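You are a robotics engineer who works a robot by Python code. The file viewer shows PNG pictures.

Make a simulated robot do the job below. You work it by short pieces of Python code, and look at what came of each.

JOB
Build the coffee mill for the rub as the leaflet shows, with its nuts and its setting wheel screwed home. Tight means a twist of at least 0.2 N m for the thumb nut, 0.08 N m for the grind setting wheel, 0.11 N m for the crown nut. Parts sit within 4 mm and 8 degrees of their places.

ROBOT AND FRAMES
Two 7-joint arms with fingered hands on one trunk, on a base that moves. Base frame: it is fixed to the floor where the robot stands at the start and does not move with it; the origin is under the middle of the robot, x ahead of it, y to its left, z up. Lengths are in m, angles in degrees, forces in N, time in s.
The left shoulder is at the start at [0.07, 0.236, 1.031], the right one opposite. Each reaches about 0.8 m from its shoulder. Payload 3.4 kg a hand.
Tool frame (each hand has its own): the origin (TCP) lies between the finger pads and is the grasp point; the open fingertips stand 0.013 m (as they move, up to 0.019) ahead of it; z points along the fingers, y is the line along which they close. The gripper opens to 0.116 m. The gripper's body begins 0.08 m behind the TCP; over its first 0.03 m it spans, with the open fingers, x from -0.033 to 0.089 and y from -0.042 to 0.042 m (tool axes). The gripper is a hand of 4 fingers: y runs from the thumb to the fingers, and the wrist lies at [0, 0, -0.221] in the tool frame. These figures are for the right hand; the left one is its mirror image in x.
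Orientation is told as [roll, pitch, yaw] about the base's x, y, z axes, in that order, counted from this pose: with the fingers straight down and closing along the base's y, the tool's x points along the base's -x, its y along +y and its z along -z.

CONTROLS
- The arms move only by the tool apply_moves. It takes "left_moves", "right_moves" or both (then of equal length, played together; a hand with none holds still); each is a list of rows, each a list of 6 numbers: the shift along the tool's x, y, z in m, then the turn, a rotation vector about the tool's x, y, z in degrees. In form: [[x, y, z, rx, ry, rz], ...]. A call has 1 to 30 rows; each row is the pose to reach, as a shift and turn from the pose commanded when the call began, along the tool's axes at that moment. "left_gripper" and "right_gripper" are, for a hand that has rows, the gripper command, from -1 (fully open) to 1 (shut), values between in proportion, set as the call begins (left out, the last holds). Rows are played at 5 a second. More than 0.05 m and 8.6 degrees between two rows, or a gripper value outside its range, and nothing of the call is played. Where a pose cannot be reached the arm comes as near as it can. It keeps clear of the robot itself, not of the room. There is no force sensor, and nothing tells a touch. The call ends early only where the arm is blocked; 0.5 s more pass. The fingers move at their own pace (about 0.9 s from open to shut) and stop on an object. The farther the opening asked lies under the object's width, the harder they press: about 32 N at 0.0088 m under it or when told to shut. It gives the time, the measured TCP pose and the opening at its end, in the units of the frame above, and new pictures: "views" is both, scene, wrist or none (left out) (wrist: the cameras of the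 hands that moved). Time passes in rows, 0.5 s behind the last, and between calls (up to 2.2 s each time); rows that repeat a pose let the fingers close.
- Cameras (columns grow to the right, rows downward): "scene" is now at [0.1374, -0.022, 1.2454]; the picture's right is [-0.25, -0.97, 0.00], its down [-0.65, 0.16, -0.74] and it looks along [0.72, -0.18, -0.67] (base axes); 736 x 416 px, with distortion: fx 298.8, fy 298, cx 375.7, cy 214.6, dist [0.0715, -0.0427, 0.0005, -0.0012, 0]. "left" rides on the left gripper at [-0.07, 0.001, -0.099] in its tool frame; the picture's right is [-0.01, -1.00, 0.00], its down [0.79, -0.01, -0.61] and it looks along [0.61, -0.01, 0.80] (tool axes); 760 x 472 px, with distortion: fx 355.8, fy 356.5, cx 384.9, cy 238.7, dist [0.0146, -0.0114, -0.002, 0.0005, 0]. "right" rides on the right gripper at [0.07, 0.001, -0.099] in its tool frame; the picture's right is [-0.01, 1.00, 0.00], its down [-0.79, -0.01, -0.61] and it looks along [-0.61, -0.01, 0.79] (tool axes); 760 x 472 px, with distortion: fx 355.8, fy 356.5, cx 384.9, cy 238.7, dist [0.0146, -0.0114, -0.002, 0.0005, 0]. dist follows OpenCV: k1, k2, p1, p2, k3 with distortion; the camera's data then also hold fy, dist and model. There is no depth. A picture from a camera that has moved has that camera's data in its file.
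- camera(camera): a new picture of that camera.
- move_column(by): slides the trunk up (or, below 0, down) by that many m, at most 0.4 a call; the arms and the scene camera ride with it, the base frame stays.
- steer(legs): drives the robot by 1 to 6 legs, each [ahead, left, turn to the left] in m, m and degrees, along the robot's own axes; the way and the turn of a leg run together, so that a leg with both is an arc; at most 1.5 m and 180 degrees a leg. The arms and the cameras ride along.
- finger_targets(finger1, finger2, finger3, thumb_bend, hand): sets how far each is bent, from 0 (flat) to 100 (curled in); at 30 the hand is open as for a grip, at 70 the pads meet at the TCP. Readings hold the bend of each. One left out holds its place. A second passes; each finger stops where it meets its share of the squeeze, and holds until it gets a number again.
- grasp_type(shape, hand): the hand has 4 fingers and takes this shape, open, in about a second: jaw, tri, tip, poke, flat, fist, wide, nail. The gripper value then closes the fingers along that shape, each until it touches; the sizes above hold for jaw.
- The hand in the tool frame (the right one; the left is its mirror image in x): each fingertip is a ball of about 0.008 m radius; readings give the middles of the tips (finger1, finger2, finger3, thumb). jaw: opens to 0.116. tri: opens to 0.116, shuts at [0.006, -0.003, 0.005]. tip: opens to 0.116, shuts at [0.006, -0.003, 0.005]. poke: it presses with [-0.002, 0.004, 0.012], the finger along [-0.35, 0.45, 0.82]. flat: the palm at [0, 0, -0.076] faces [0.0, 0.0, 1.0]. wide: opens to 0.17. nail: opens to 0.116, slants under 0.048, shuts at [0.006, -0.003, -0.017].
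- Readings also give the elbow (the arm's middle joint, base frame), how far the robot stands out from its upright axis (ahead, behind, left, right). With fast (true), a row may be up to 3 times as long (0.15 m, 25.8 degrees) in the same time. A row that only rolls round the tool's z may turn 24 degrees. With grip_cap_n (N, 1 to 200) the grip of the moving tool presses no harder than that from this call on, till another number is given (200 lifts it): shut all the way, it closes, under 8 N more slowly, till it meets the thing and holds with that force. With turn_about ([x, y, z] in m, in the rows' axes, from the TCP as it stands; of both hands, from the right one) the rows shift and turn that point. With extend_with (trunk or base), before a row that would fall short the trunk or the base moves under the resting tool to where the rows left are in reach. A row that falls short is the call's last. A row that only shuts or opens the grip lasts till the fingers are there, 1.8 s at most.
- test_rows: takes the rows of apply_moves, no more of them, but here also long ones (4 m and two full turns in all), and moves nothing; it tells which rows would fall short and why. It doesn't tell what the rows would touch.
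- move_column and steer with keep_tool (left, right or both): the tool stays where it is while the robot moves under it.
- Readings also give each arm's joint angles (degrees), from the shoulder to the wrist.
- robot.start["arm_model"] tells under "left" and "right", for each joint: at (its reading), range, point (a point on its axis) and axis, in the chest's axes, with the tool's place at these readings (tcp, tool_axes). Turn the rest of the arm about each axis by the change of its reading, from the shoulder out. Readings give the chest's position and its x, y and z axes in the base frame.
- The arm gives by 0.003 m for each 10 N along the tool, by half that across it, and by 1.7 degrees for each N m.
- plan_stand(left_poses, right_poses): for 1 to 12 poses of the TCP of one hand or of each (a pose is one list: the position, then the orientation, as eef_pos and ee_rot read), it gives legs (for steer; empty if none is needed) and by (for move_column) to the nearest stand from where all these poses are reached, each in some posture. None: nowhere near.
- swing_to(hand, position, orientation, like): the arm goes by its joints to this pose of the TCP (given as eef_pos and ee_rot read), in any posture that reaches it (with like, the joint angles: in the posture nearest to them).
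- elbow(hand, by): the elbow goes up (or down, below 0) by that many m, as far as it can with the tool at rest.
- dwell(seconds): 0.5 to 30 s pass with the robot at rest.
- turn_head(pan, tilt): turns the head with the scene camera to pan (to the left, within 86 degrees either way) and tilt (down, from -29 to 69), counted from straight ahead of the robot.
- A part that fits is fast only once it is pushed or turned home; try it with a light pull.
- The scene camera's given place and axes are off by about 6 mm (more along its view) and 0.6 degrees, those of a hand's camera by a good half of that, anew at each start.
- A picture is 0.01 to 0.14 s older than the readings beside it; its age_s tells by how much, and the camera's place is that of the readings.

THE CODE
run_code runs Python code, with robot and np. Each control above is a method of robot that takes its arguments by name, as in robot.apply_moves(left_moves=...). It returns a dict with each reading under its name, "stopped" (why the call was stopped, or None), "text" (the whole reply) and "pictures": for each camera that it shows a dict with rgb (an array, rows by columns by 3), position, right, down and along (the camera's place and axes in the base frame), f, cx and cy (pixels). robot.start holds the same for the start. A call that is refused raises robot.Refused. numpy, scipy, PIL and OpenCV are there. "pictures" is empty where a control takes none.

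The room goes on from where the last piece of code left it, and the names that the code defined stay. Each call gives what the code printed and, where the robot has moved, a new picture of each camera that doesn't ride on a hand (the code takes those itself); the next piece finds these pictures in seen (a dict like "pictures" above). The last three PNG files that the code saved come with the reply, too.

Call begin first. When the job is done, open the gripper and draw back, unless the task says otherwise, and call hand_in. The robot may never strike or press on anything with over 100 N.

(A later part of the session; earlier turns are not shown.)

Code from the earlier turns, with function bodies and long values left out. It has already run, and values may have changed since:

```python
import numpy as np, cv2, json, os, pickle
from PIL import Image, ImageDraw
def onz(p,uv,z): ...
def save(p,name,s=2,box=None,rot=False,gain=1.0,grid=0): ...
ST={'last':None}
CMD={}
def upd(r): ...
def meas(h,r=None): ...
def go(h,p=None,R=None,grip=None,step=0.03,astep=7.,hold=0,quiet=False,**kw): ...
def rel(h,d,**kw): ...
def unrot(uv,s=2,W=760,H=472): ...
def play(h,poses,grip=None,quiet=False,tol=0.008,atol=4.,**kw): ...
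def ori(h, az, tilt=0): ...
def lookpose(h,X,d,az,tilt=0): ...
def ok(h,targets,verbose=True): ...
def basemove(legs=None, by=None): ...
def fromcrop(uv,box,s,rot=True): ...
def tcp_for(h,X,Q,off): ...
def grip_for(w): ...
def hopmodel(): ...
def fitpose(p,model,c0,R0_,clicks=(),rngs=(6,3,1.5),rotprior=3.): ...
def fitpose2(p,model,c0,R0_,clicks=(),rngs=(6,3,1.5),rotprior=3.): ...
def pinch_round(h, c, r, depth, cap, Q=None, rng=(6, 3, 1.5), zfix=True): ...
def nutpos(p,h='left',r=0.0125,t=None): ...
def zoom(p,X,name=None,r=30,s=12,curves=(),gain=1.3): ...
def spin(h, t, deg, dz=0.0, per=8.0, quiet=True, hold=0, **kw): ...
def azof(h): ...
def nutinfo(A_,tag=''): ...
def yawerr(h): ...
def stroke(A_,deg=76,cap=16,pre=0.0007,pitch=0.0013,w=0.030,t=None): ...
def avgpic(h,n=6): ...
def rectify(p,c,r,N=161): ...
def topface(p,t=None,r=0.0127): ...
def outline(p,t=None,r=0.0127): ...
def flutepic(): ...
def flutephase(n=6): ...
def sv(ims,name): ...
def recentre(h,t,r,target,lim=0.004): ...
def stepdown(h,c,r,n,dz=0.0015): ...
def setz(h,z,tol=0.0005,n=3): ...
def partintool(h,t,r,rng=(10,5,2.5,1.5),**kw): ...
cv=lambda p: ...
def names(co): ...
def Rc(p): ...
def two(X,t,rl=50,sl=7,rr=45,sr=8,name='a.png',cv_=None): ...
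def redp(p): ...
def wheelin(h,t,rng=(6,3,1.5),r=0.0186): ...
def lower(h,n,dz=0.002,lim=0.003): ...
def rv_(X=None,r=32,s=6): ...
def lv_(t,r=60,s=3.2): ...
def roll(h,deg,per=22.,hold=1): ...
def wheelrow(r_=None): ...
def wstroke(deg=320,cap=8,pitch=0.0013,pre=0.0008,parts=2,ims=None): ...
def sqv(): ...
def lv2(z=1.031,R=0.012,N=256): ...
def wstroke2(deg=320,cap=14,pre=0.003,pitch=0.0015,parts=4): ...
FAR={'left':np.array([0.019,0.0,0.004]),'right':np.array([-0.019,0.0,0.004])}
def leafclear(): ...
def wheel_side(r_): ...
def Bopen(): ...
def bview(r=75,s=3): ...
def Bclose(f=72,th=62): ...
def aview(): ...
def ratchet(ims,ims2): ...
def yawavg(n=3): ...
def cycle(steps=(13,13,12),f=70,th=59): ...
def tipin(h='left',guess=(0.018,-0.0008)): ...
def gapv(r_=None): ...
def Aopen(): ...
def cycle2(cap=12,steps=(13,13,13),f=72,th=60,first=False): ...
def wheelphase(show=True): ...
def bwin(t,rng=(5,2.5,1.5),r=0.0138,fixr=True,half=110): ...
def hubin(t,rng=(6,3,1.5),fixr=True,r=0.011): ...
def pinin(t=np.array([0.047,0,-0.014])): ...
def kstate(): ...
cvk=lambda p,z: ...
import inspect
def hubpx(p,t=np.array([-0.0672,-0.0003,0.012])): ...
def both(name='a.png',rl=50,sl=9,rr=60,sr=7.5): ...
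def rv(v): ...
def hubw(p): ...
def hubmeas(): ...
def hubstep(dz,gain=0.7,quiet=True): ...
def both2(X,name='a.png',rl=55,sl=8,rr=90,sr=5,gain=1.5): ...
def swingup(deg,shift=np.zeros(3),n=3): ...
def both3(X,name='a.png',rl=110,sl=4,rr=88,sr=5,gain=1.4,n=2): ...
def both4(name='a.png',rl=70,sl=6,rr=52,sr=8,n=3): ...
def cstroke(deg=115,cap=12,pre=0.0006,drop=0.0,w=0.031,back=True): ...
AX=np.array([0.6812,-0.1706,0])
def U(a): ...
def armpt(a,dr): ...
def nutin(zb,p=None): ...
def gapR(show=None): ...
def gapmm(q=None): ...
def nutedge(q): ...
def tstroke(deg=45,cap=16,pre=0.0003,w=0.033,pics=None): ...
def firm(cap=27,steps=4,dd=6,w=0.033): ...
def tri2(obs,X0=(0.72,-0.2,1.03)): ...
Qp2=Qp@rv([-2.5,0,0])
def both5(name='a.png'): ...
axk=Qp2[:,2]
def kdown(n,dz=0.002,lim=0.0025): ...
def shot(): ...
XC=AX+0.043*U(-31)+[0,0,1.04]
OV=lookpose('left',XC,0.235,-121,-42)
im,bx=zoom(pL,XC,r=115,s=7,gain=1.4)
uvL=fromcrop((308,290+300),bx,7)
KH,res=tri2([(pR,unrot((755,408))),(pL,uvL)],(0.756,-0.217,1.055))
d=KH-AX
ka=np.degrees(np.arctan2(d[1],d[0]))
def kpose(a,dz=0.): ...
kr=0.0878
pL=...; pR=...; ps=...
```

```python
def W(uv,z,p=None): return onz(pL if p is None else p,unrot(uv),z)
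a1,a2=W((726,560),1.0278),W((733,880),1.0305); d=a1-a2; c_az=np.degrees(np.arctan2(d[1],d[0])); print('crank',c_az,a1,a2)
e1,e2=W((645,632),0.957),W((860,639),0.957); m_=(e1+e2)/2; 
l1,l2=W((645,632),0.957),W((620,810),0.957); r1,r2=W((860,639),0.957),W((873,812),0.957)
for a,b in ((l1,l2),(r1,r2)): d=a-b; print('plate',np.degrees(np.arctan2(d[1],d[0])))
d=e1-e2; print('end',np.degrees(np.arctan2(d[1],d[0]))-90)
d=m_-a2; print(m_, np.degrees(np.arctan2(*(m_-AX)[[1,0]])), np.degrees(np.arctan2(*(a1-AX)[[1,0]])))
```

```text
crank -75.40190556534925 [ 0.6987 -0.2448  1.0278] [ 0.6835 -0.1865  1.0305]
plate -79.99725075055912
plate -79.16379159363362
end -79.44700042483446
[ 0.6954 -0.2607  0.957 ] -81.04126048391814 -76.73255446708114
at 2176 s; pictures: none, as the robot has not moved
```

```python
ps=[kpose(a,-0.001) for a in np.linspace(-79,-83.2,4)[1:]]
play('left',ps+[ps[-1]],quiet=False)
go('left',grip=grip_for(0.055),hold=2,quiet=True)
go('left',*kpose(-81,0.03),step=0.008,hold=1,quiet=True)
go('left',CMD['left'][0]+[0,0.03,0.025],step=0.012,hold=1)
pL=avgpic('left',3); save(pL,'l.png',rot=True,gain=1.3); pR=avgpic('right',2); save(pR,'r.png',rot=True,gain=1.3)
```

```text
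t=2177.5 left pos=[ 0.691  -0.2419  1.0624] rot=[-0.1, 0.3, 97.1] err_mm=[ 1.7 -3.  -0.4] erot=[-0.3 -0.1  0.3] w=0.0376 bend=[57.0, 57.0, 57.0, 57.0] J=[84.9, 20.2, -85.9, 121.9, -93.2, 94.4, 108.3] stop=None
t=2181.3 left pos=[ 0.6903 -0.2107  1.1173] rot=[0.0, 0.4, 99.3] err_mm=[-1.7 -2.1 -1.5] erot=[-0.4 -0.1  0.3] w=0.0546 bend=[51.0, 51.0, 51.0, 51.0] J=[89.2, 26.0, -78.2, 125.7, -84.2, 99.4, 109.1] stop=None
at 2181 s; pictures: scene, l.png, r.png
```

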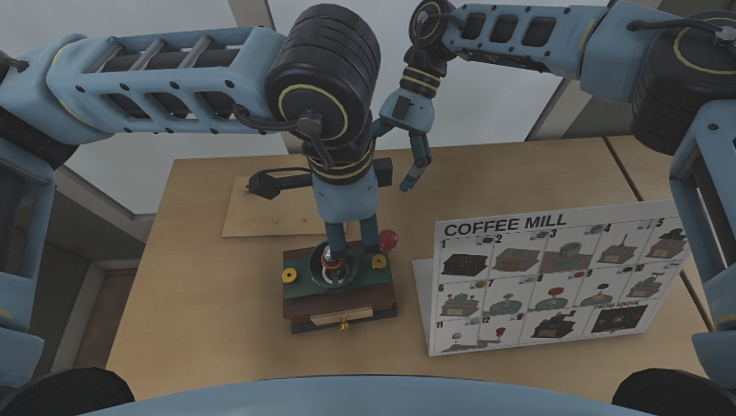

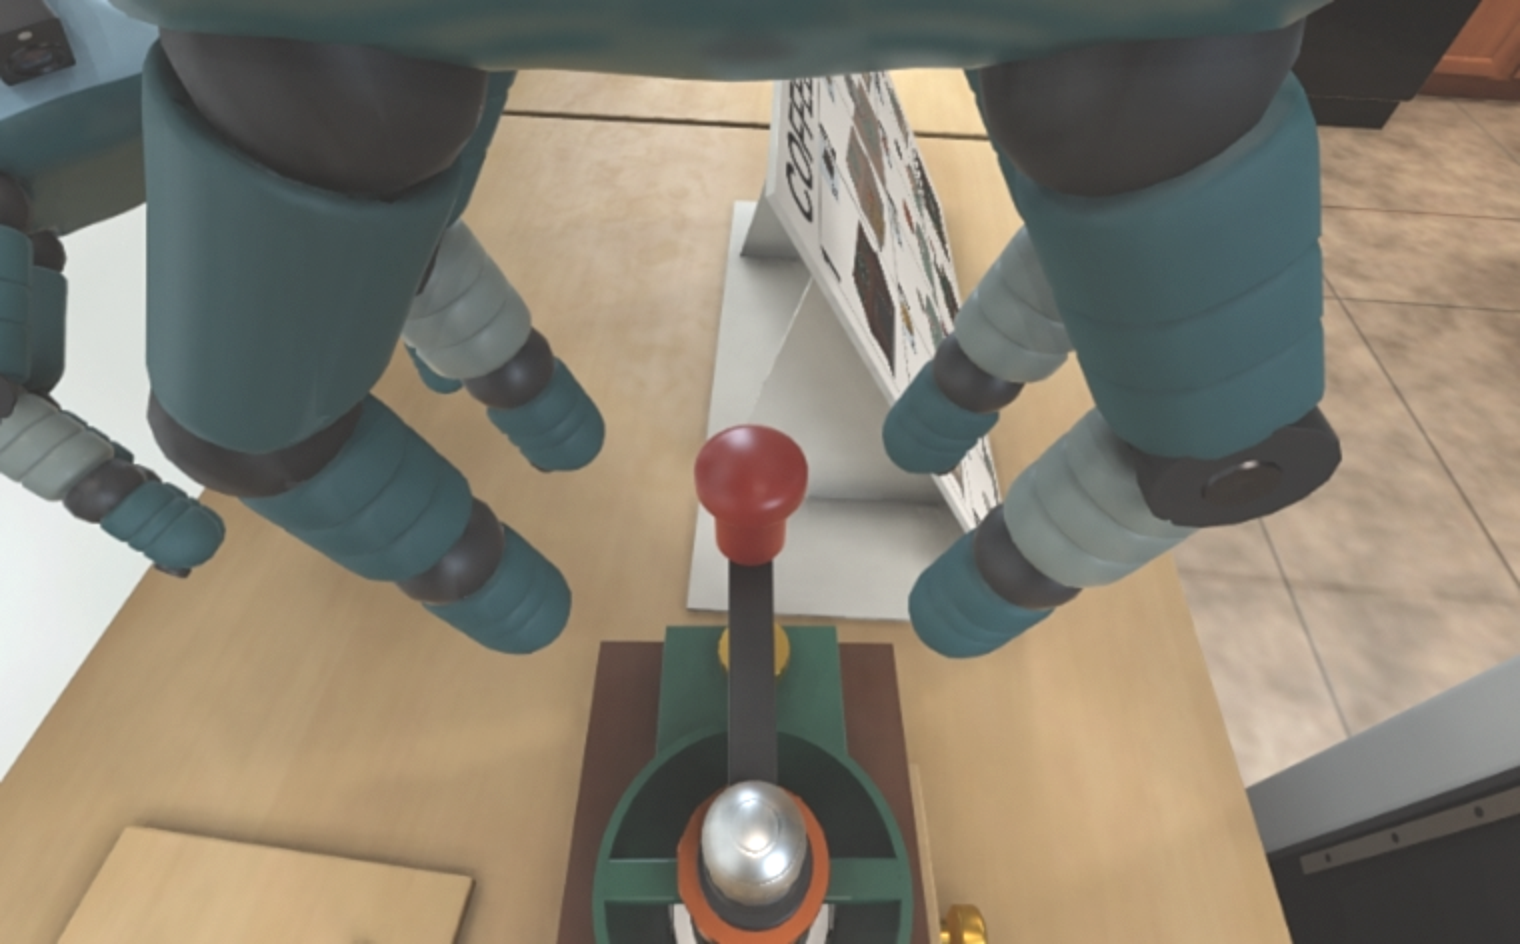

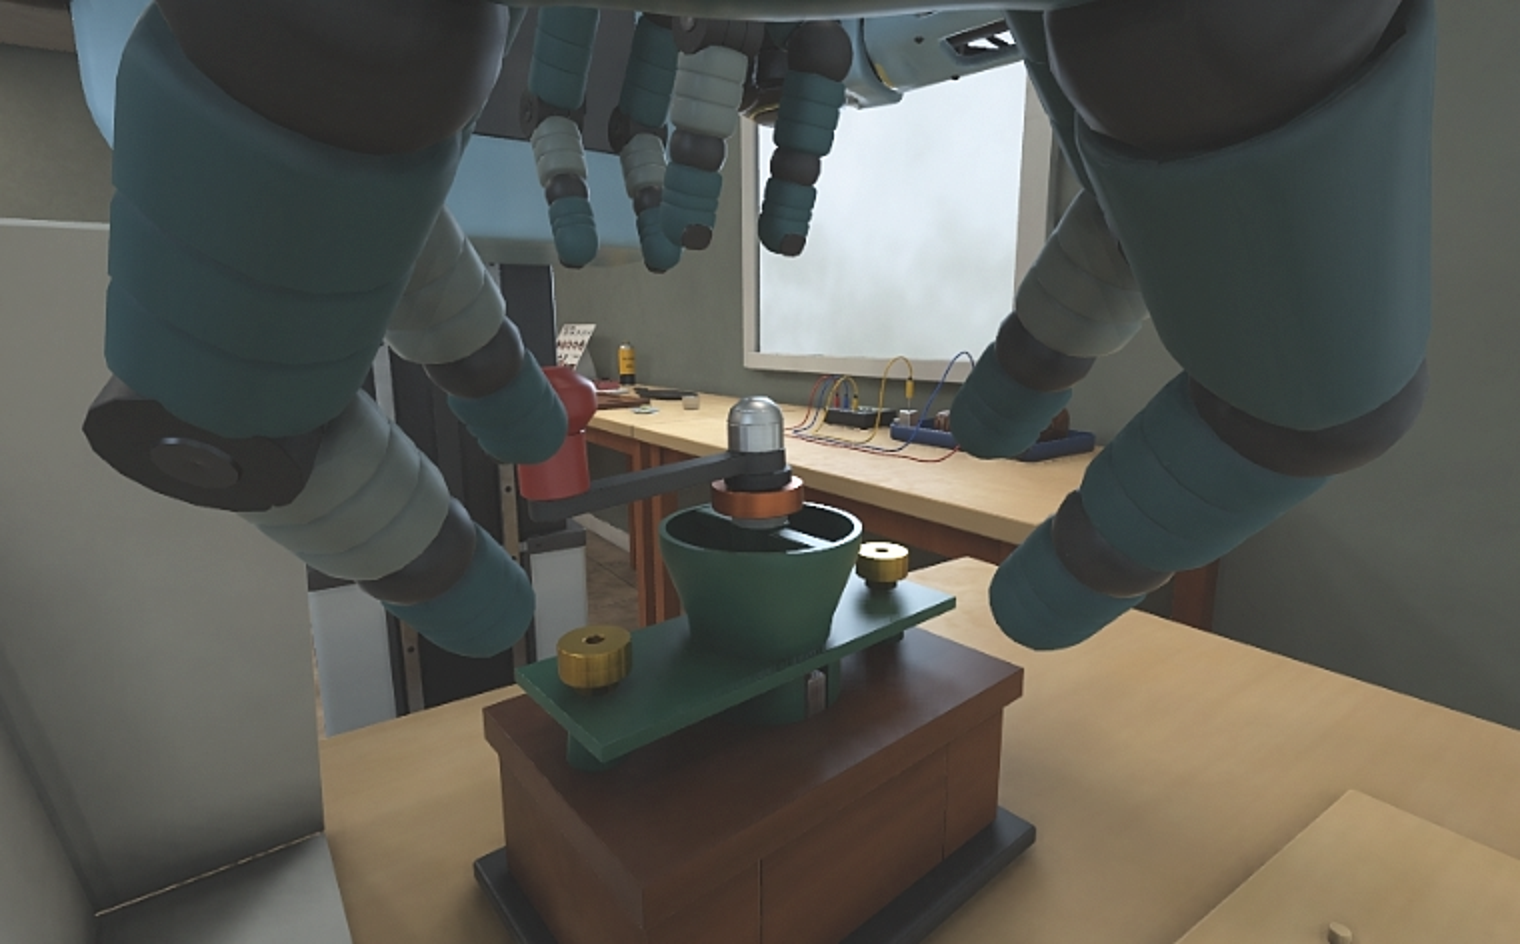

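```python
XD=np.array([0.622,-0.18,0.875])
for d_,az_,tl in [(0.30,-78,-22),(0.33,-78,-22),(0.36,-78,-22)]:
    OD=lookpose('left',XD,d_,az_,tl); good=ok('left',[(np.array([0.68,-0.05,1.12]),ori('left',-80,0)),(OD[0]+[0.02,0.02,0.06],OD[1]),OD]); print(OD[0],good)
    if good: break
```

```text
left hand would fall short: row 2, 3 (row 2: joint 4 at its end (1 is at the shoulder); short by 0.128 m and 22.0 degrees; the last pose is in reach with the trunk moved by 0.1 m; with extend_with the robot looks for a place from which the rows are in reach)
[ 0.5875 -0.0274  0.9606] False
left hand would fall short: row 2, 3 (row 2: joint 4 at its end (1 is at the shoulder); short by 0.131 m and 22.0 degrees; the last pose is in reach with the trunk moved by 0.1 m; with extend_with the robot looks for a place from which the rows are in reach)
[ 0.5818 -0.0021  0.9757] False
left hand would fall short: row 2, 3 (row 2: joint 4 at its end (1 is at the shoulder); short by 0.14 m and 22.0 degrees; the last pose is in reach with the trunk moved by 0.1 m; with extend_with the robot looks for a place from which the rows are in reach)
[0.5762 0.0231 0.9909] False
at 2181 s; pictures: scene
```

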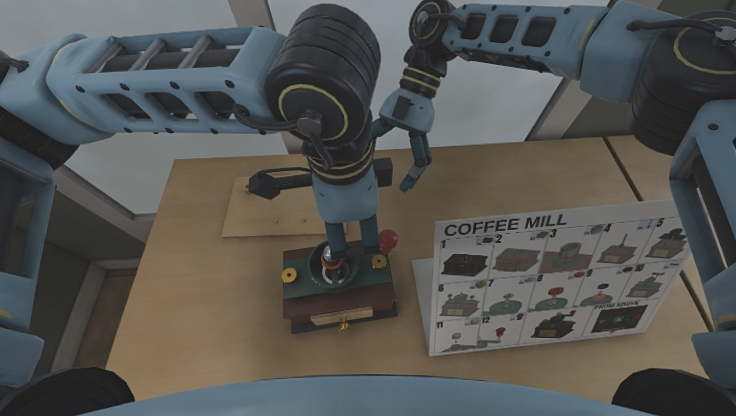

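```python
go('left',np.array([0.72,-0.10,1.14]),ori('left',-80,0),step=0.02,quiet=True)
go('left',np.array([0.76,0.06,1.14]),ori('left',-80,0),grip=-1,step=0.025,hold=1)
wayR=[(np.array([0.85,-0.27,1.13]),ori('right',148,-25)),(np.array([0.86,-0.30,1.25]),ori('right',145,-10))]
print(ok('right',wayR))
go('right',*wayR[0],step=0.015,quiet=True); leafclear()
go('right',*wayR[1],grip=-1,step=0.02,hold=1); leafclear()
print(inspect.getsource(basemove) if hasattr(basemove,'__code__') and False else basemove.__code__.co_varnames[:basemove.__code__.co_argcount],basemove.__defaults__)
print(ST['last']['text'][-900:])
```

```text
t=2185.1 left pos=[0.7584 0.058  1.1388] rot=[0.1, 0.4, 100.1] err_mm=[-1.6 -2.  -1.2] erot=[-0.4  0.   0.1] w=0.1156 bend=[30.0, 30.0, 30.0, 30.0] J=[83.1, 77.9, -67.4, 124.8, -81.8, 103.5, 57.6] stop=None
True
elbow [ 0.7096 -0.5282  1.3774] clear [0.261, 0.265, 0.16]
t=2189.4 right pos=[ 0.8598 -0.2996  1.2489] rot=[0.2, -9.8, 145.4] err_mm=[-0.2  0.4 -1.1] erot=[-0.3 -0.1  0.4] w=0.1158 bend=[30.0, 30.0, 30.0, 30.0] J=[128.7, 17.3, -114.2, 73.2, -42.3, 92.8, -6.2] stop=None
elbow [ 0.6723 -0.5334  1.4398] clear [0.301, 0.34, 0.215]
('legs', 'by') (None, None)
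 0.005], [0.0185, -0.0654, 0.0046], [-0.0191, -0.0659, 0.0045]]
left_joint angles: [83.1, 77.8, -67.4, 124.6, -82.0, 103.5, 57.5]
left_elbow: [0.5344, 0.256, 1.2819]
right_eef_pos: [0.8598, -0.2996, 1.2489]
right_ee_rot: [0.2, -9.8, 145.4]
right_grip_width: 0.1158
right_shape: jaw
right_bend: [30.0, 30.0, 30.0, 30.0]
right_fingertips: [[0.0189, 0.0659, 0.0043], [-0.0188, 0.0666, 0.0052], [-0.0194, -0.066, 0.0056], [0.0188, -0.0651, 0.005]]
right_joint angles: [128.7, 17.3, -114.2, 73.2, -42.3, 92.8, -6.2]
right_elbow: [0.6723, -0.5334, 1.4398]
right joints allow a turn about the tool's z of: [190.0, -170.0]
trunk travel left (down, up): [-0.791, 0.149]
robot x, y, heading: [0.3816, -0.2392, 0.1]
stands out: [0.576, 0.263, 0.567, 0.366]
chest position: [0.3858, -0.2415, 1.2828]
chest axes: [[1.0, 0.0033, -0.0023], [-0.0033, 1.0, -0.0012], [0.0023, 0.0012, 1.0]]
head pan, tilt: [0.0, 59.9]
at 2189 s; pictures: scene
```

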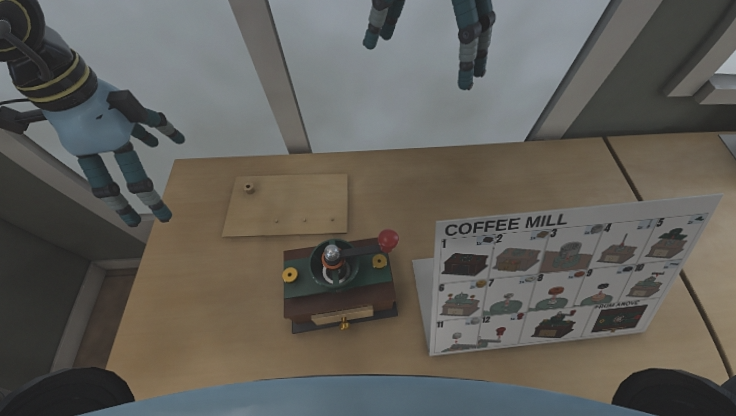

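```python
r=basemove([[-0.18,0,0]],None)
print(ST['last']['robot x, y, heading'],CMD['left'][0],CMD['right'][0],meas('left')[0]); leafclear()
OD=lookpose('left',XD,0.29,-76,-28); print(OD[0])
wayD=[(OD[0]+[0,0.03,0.10],ori('left',-78,-12)),OD]
print(ok('left',wayD))
```

```text
[0.2042, -0.2451, -0.1] None [0.2032, -0.2427, 1.2827] []
[0.2042, -0.2451, -0.1] [0.5767 0.0586 1.1406] [ 0.6775 -0.2998  1.2505] [0.5767 0.0586 1.1406]
elbow [ 0.4902 -0.5341  1.4429] clear [0.413, 0.362, 0.151]
[ 0.5825 -0.0296  0.9397]
True
at 2191 s; pictures: scene
```

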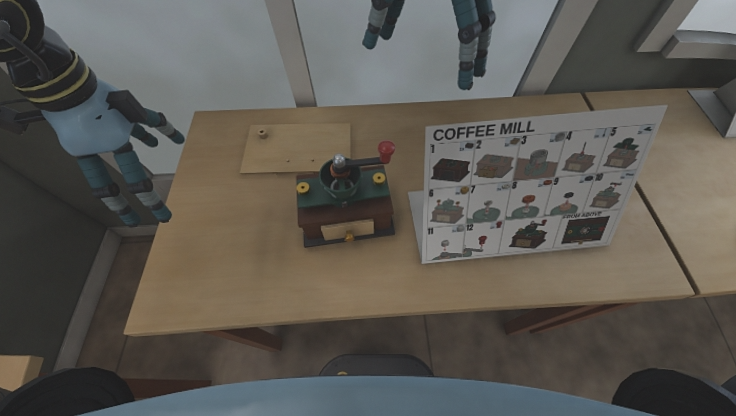

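```python
go('left',*wayD[0],grip=grip_for(0.08),step=0.025,quiet=True)
go('left',OD[0]+[0,0.005,0.005],OD[1],step=0.015,hold=1)
pL=avgpic('left',4); save(pL,'l.png',rot=True,gain=1.4)
im,bx=zoom(pL,XD,r=90,s=6,gain=1.8); sv([im],'a.png')
```

```text
t=2195.0 left pos=[ 0.5866 -0.0264  0.9417] rot=[0.2, 28.1, 104.1] err_mm=[ 4.1 -1.8 -3. ] erot=[-0.1  0.1  0. ] w=0.0801 bend=[43.0, 43.0, 42.0, 42.0] J=[54.5, 79.3, -80.7, 122.0, -91.1, 48.9, 49.7] stop=None
at 2195 s; pictures: scene, l.png, a.png
```

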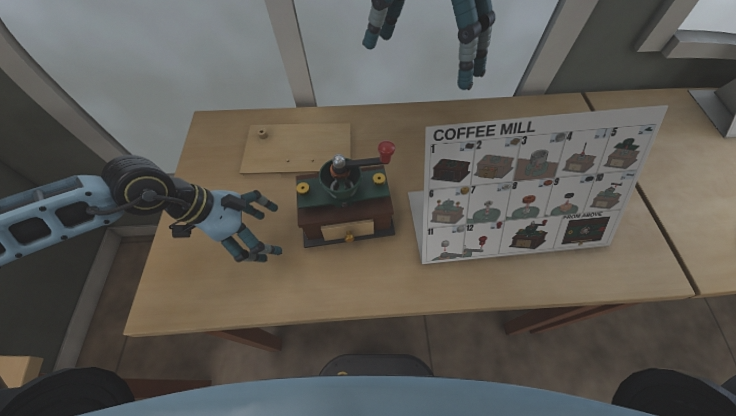

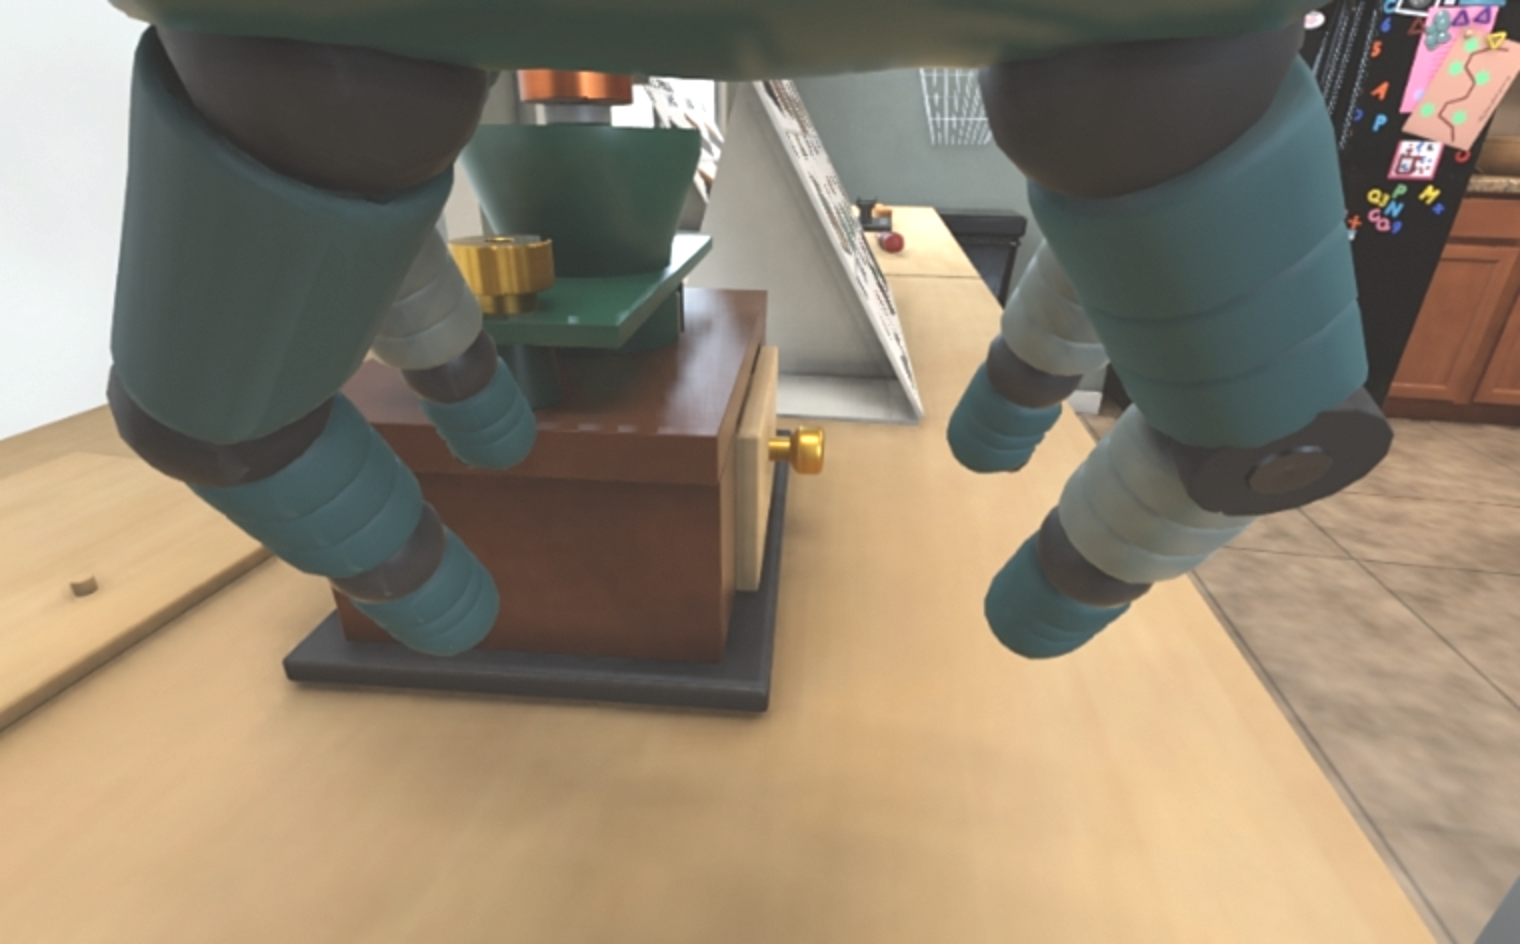

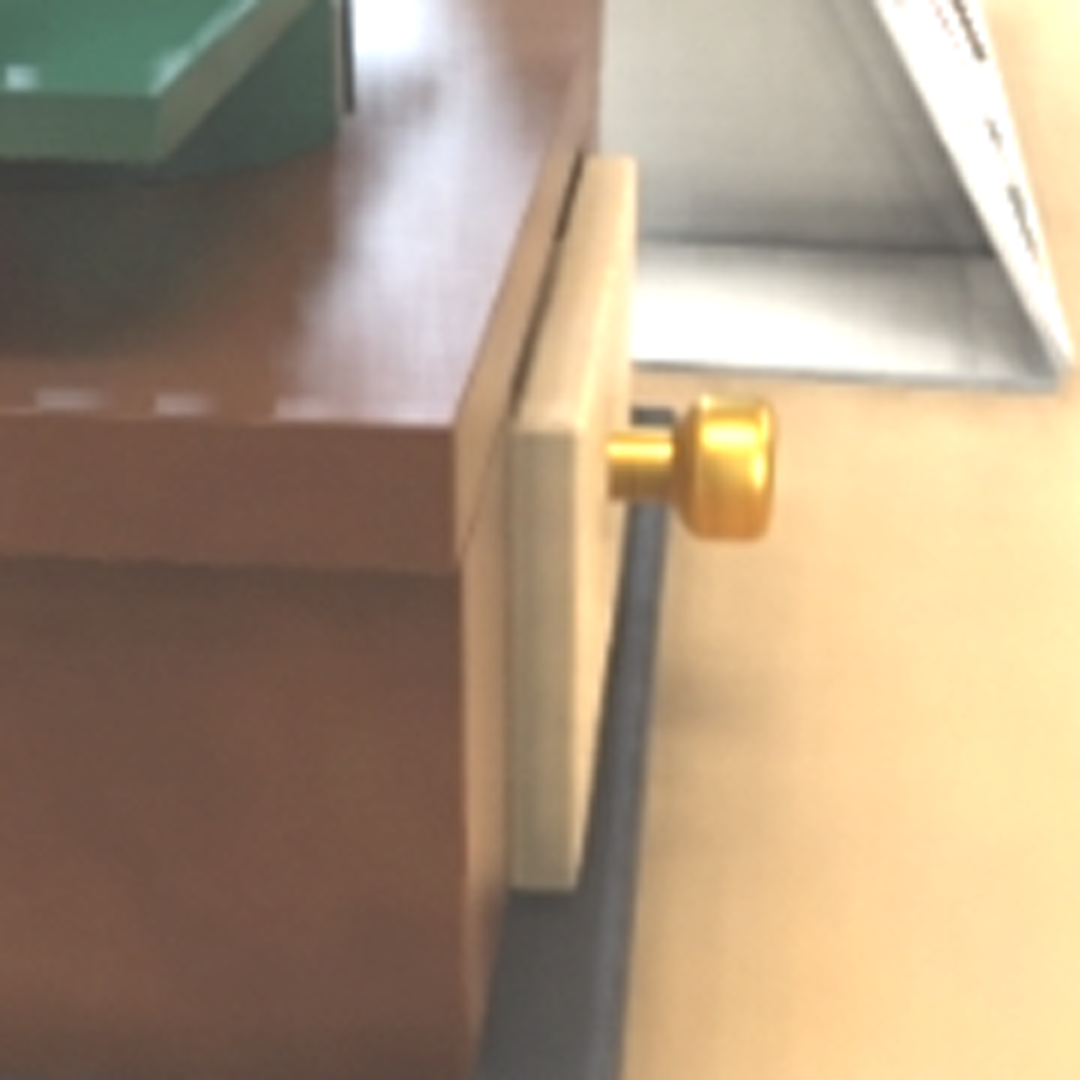

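```python
go('left',OD[0]+[-0.005,0.05,0.10],ori('left',-76,-15),step=0.02,quiet=True)
go('left',np.array([0.57,0.10,1.14]),ori('left',-70,-5),grip=-1,step=0.02,hold=2)
wayR=[(np.array([0.58,-0.36,1.25]),ori('right',140,-5))]
if ok('right',wayR): go('right',*wayR[0],grip=-1,step=0.02,hold=1)
leafclear()
s0=robot.camera(camera='scene')['pictures']['scene']['rgb']
upd(robot.dwell(seconds=5))
S=np.mean([robot.camera(camera='scene')['pictures']['scene']['rgb'] for _ in range(4)],0)
crop=np.clip(S[90:280,225:675]*1.5,0,255).astype(np.uint8)
Image.fromarray(cv2.resize(crop,None,fx=4,fy=4,interpolation=cv2.INTER_CUBIC)).save('a.png')
pL=avgpic('left',3); save(pL,'l.png',rot=True,gain=1.3)
print(ST['last']['left_grip_width'],ST['last']['right_grip_width'])
```

```text
t=2198.7 left pos=[0.573  0.0986 1.1362] rot=[0.3, 5.0, 110.3] err_mm=[ 3.  -1.4 -3.8] erot=[-0.1  0.3  0.3] w=0.1146 bend=[30.0, 30.0, 30.0, 31.0] J=[74.6, 88.1, -59.6, 123.2, -79.1, 98.6, 56.4] stop=None
t=2200.7 right pos=[ 0.5826 -0.3591  1.2493] rot=[-0.2, -5.1, 140.1] err_mm=[ 2.6  0.9 -0.7] erot=[ 0.2 -0.1  0.1] w=0.1158 bend=[30.0, 30.0, 30.0, 30.0] J=[143.0, 37.7, -116.0, 108.0, -44.1, 87.3, 9.9] stop=None
elbow [ 0.4237 -0.626   1.459 ] clear [0.463, 0.382, 0.191]
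0.1146 0.1158
at 2206 s; pictures: scene, a.png, l.png
```

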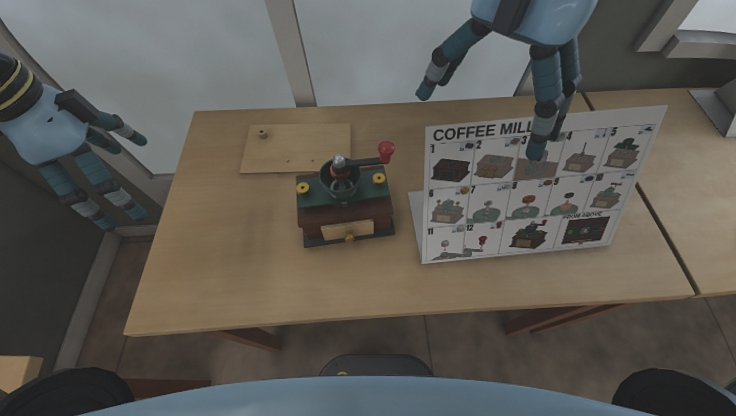

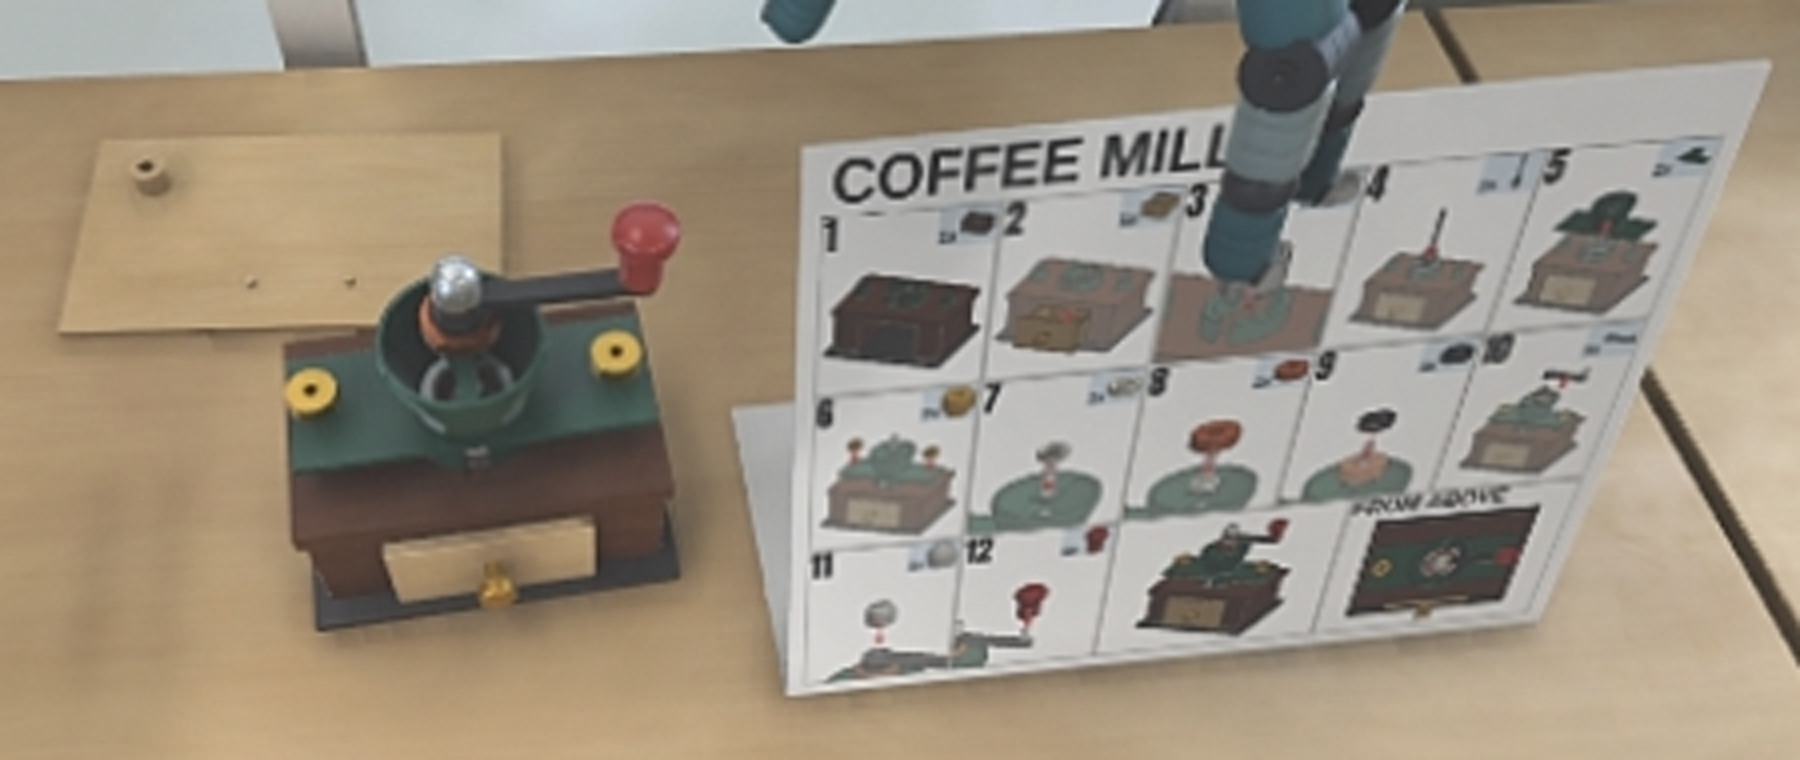

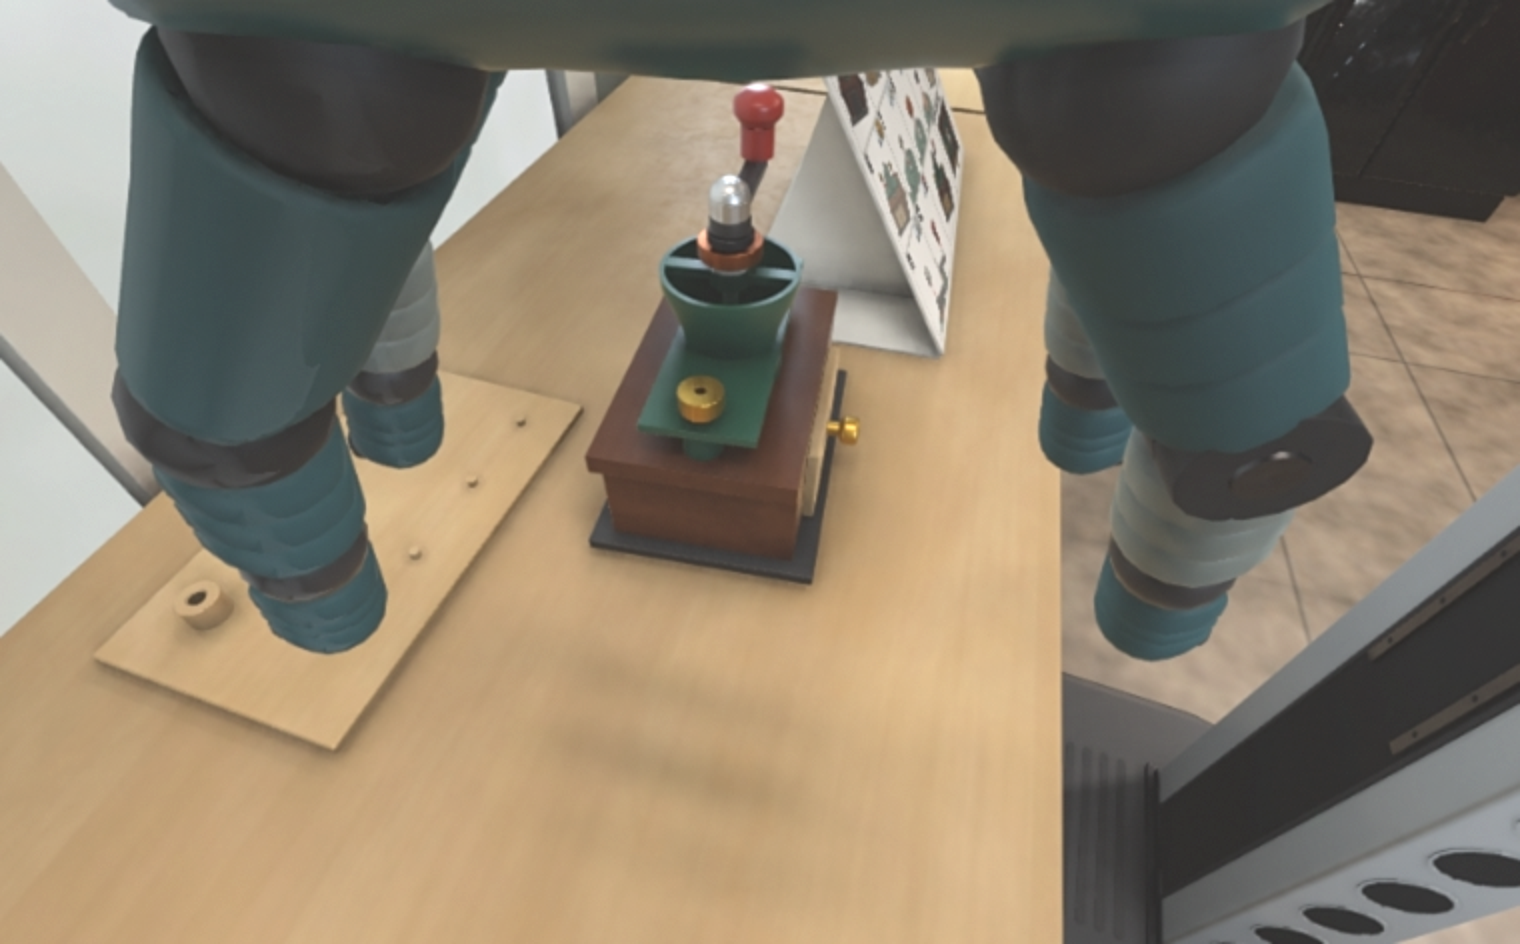

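Request:
hand_in()

```text
Handed in.
```

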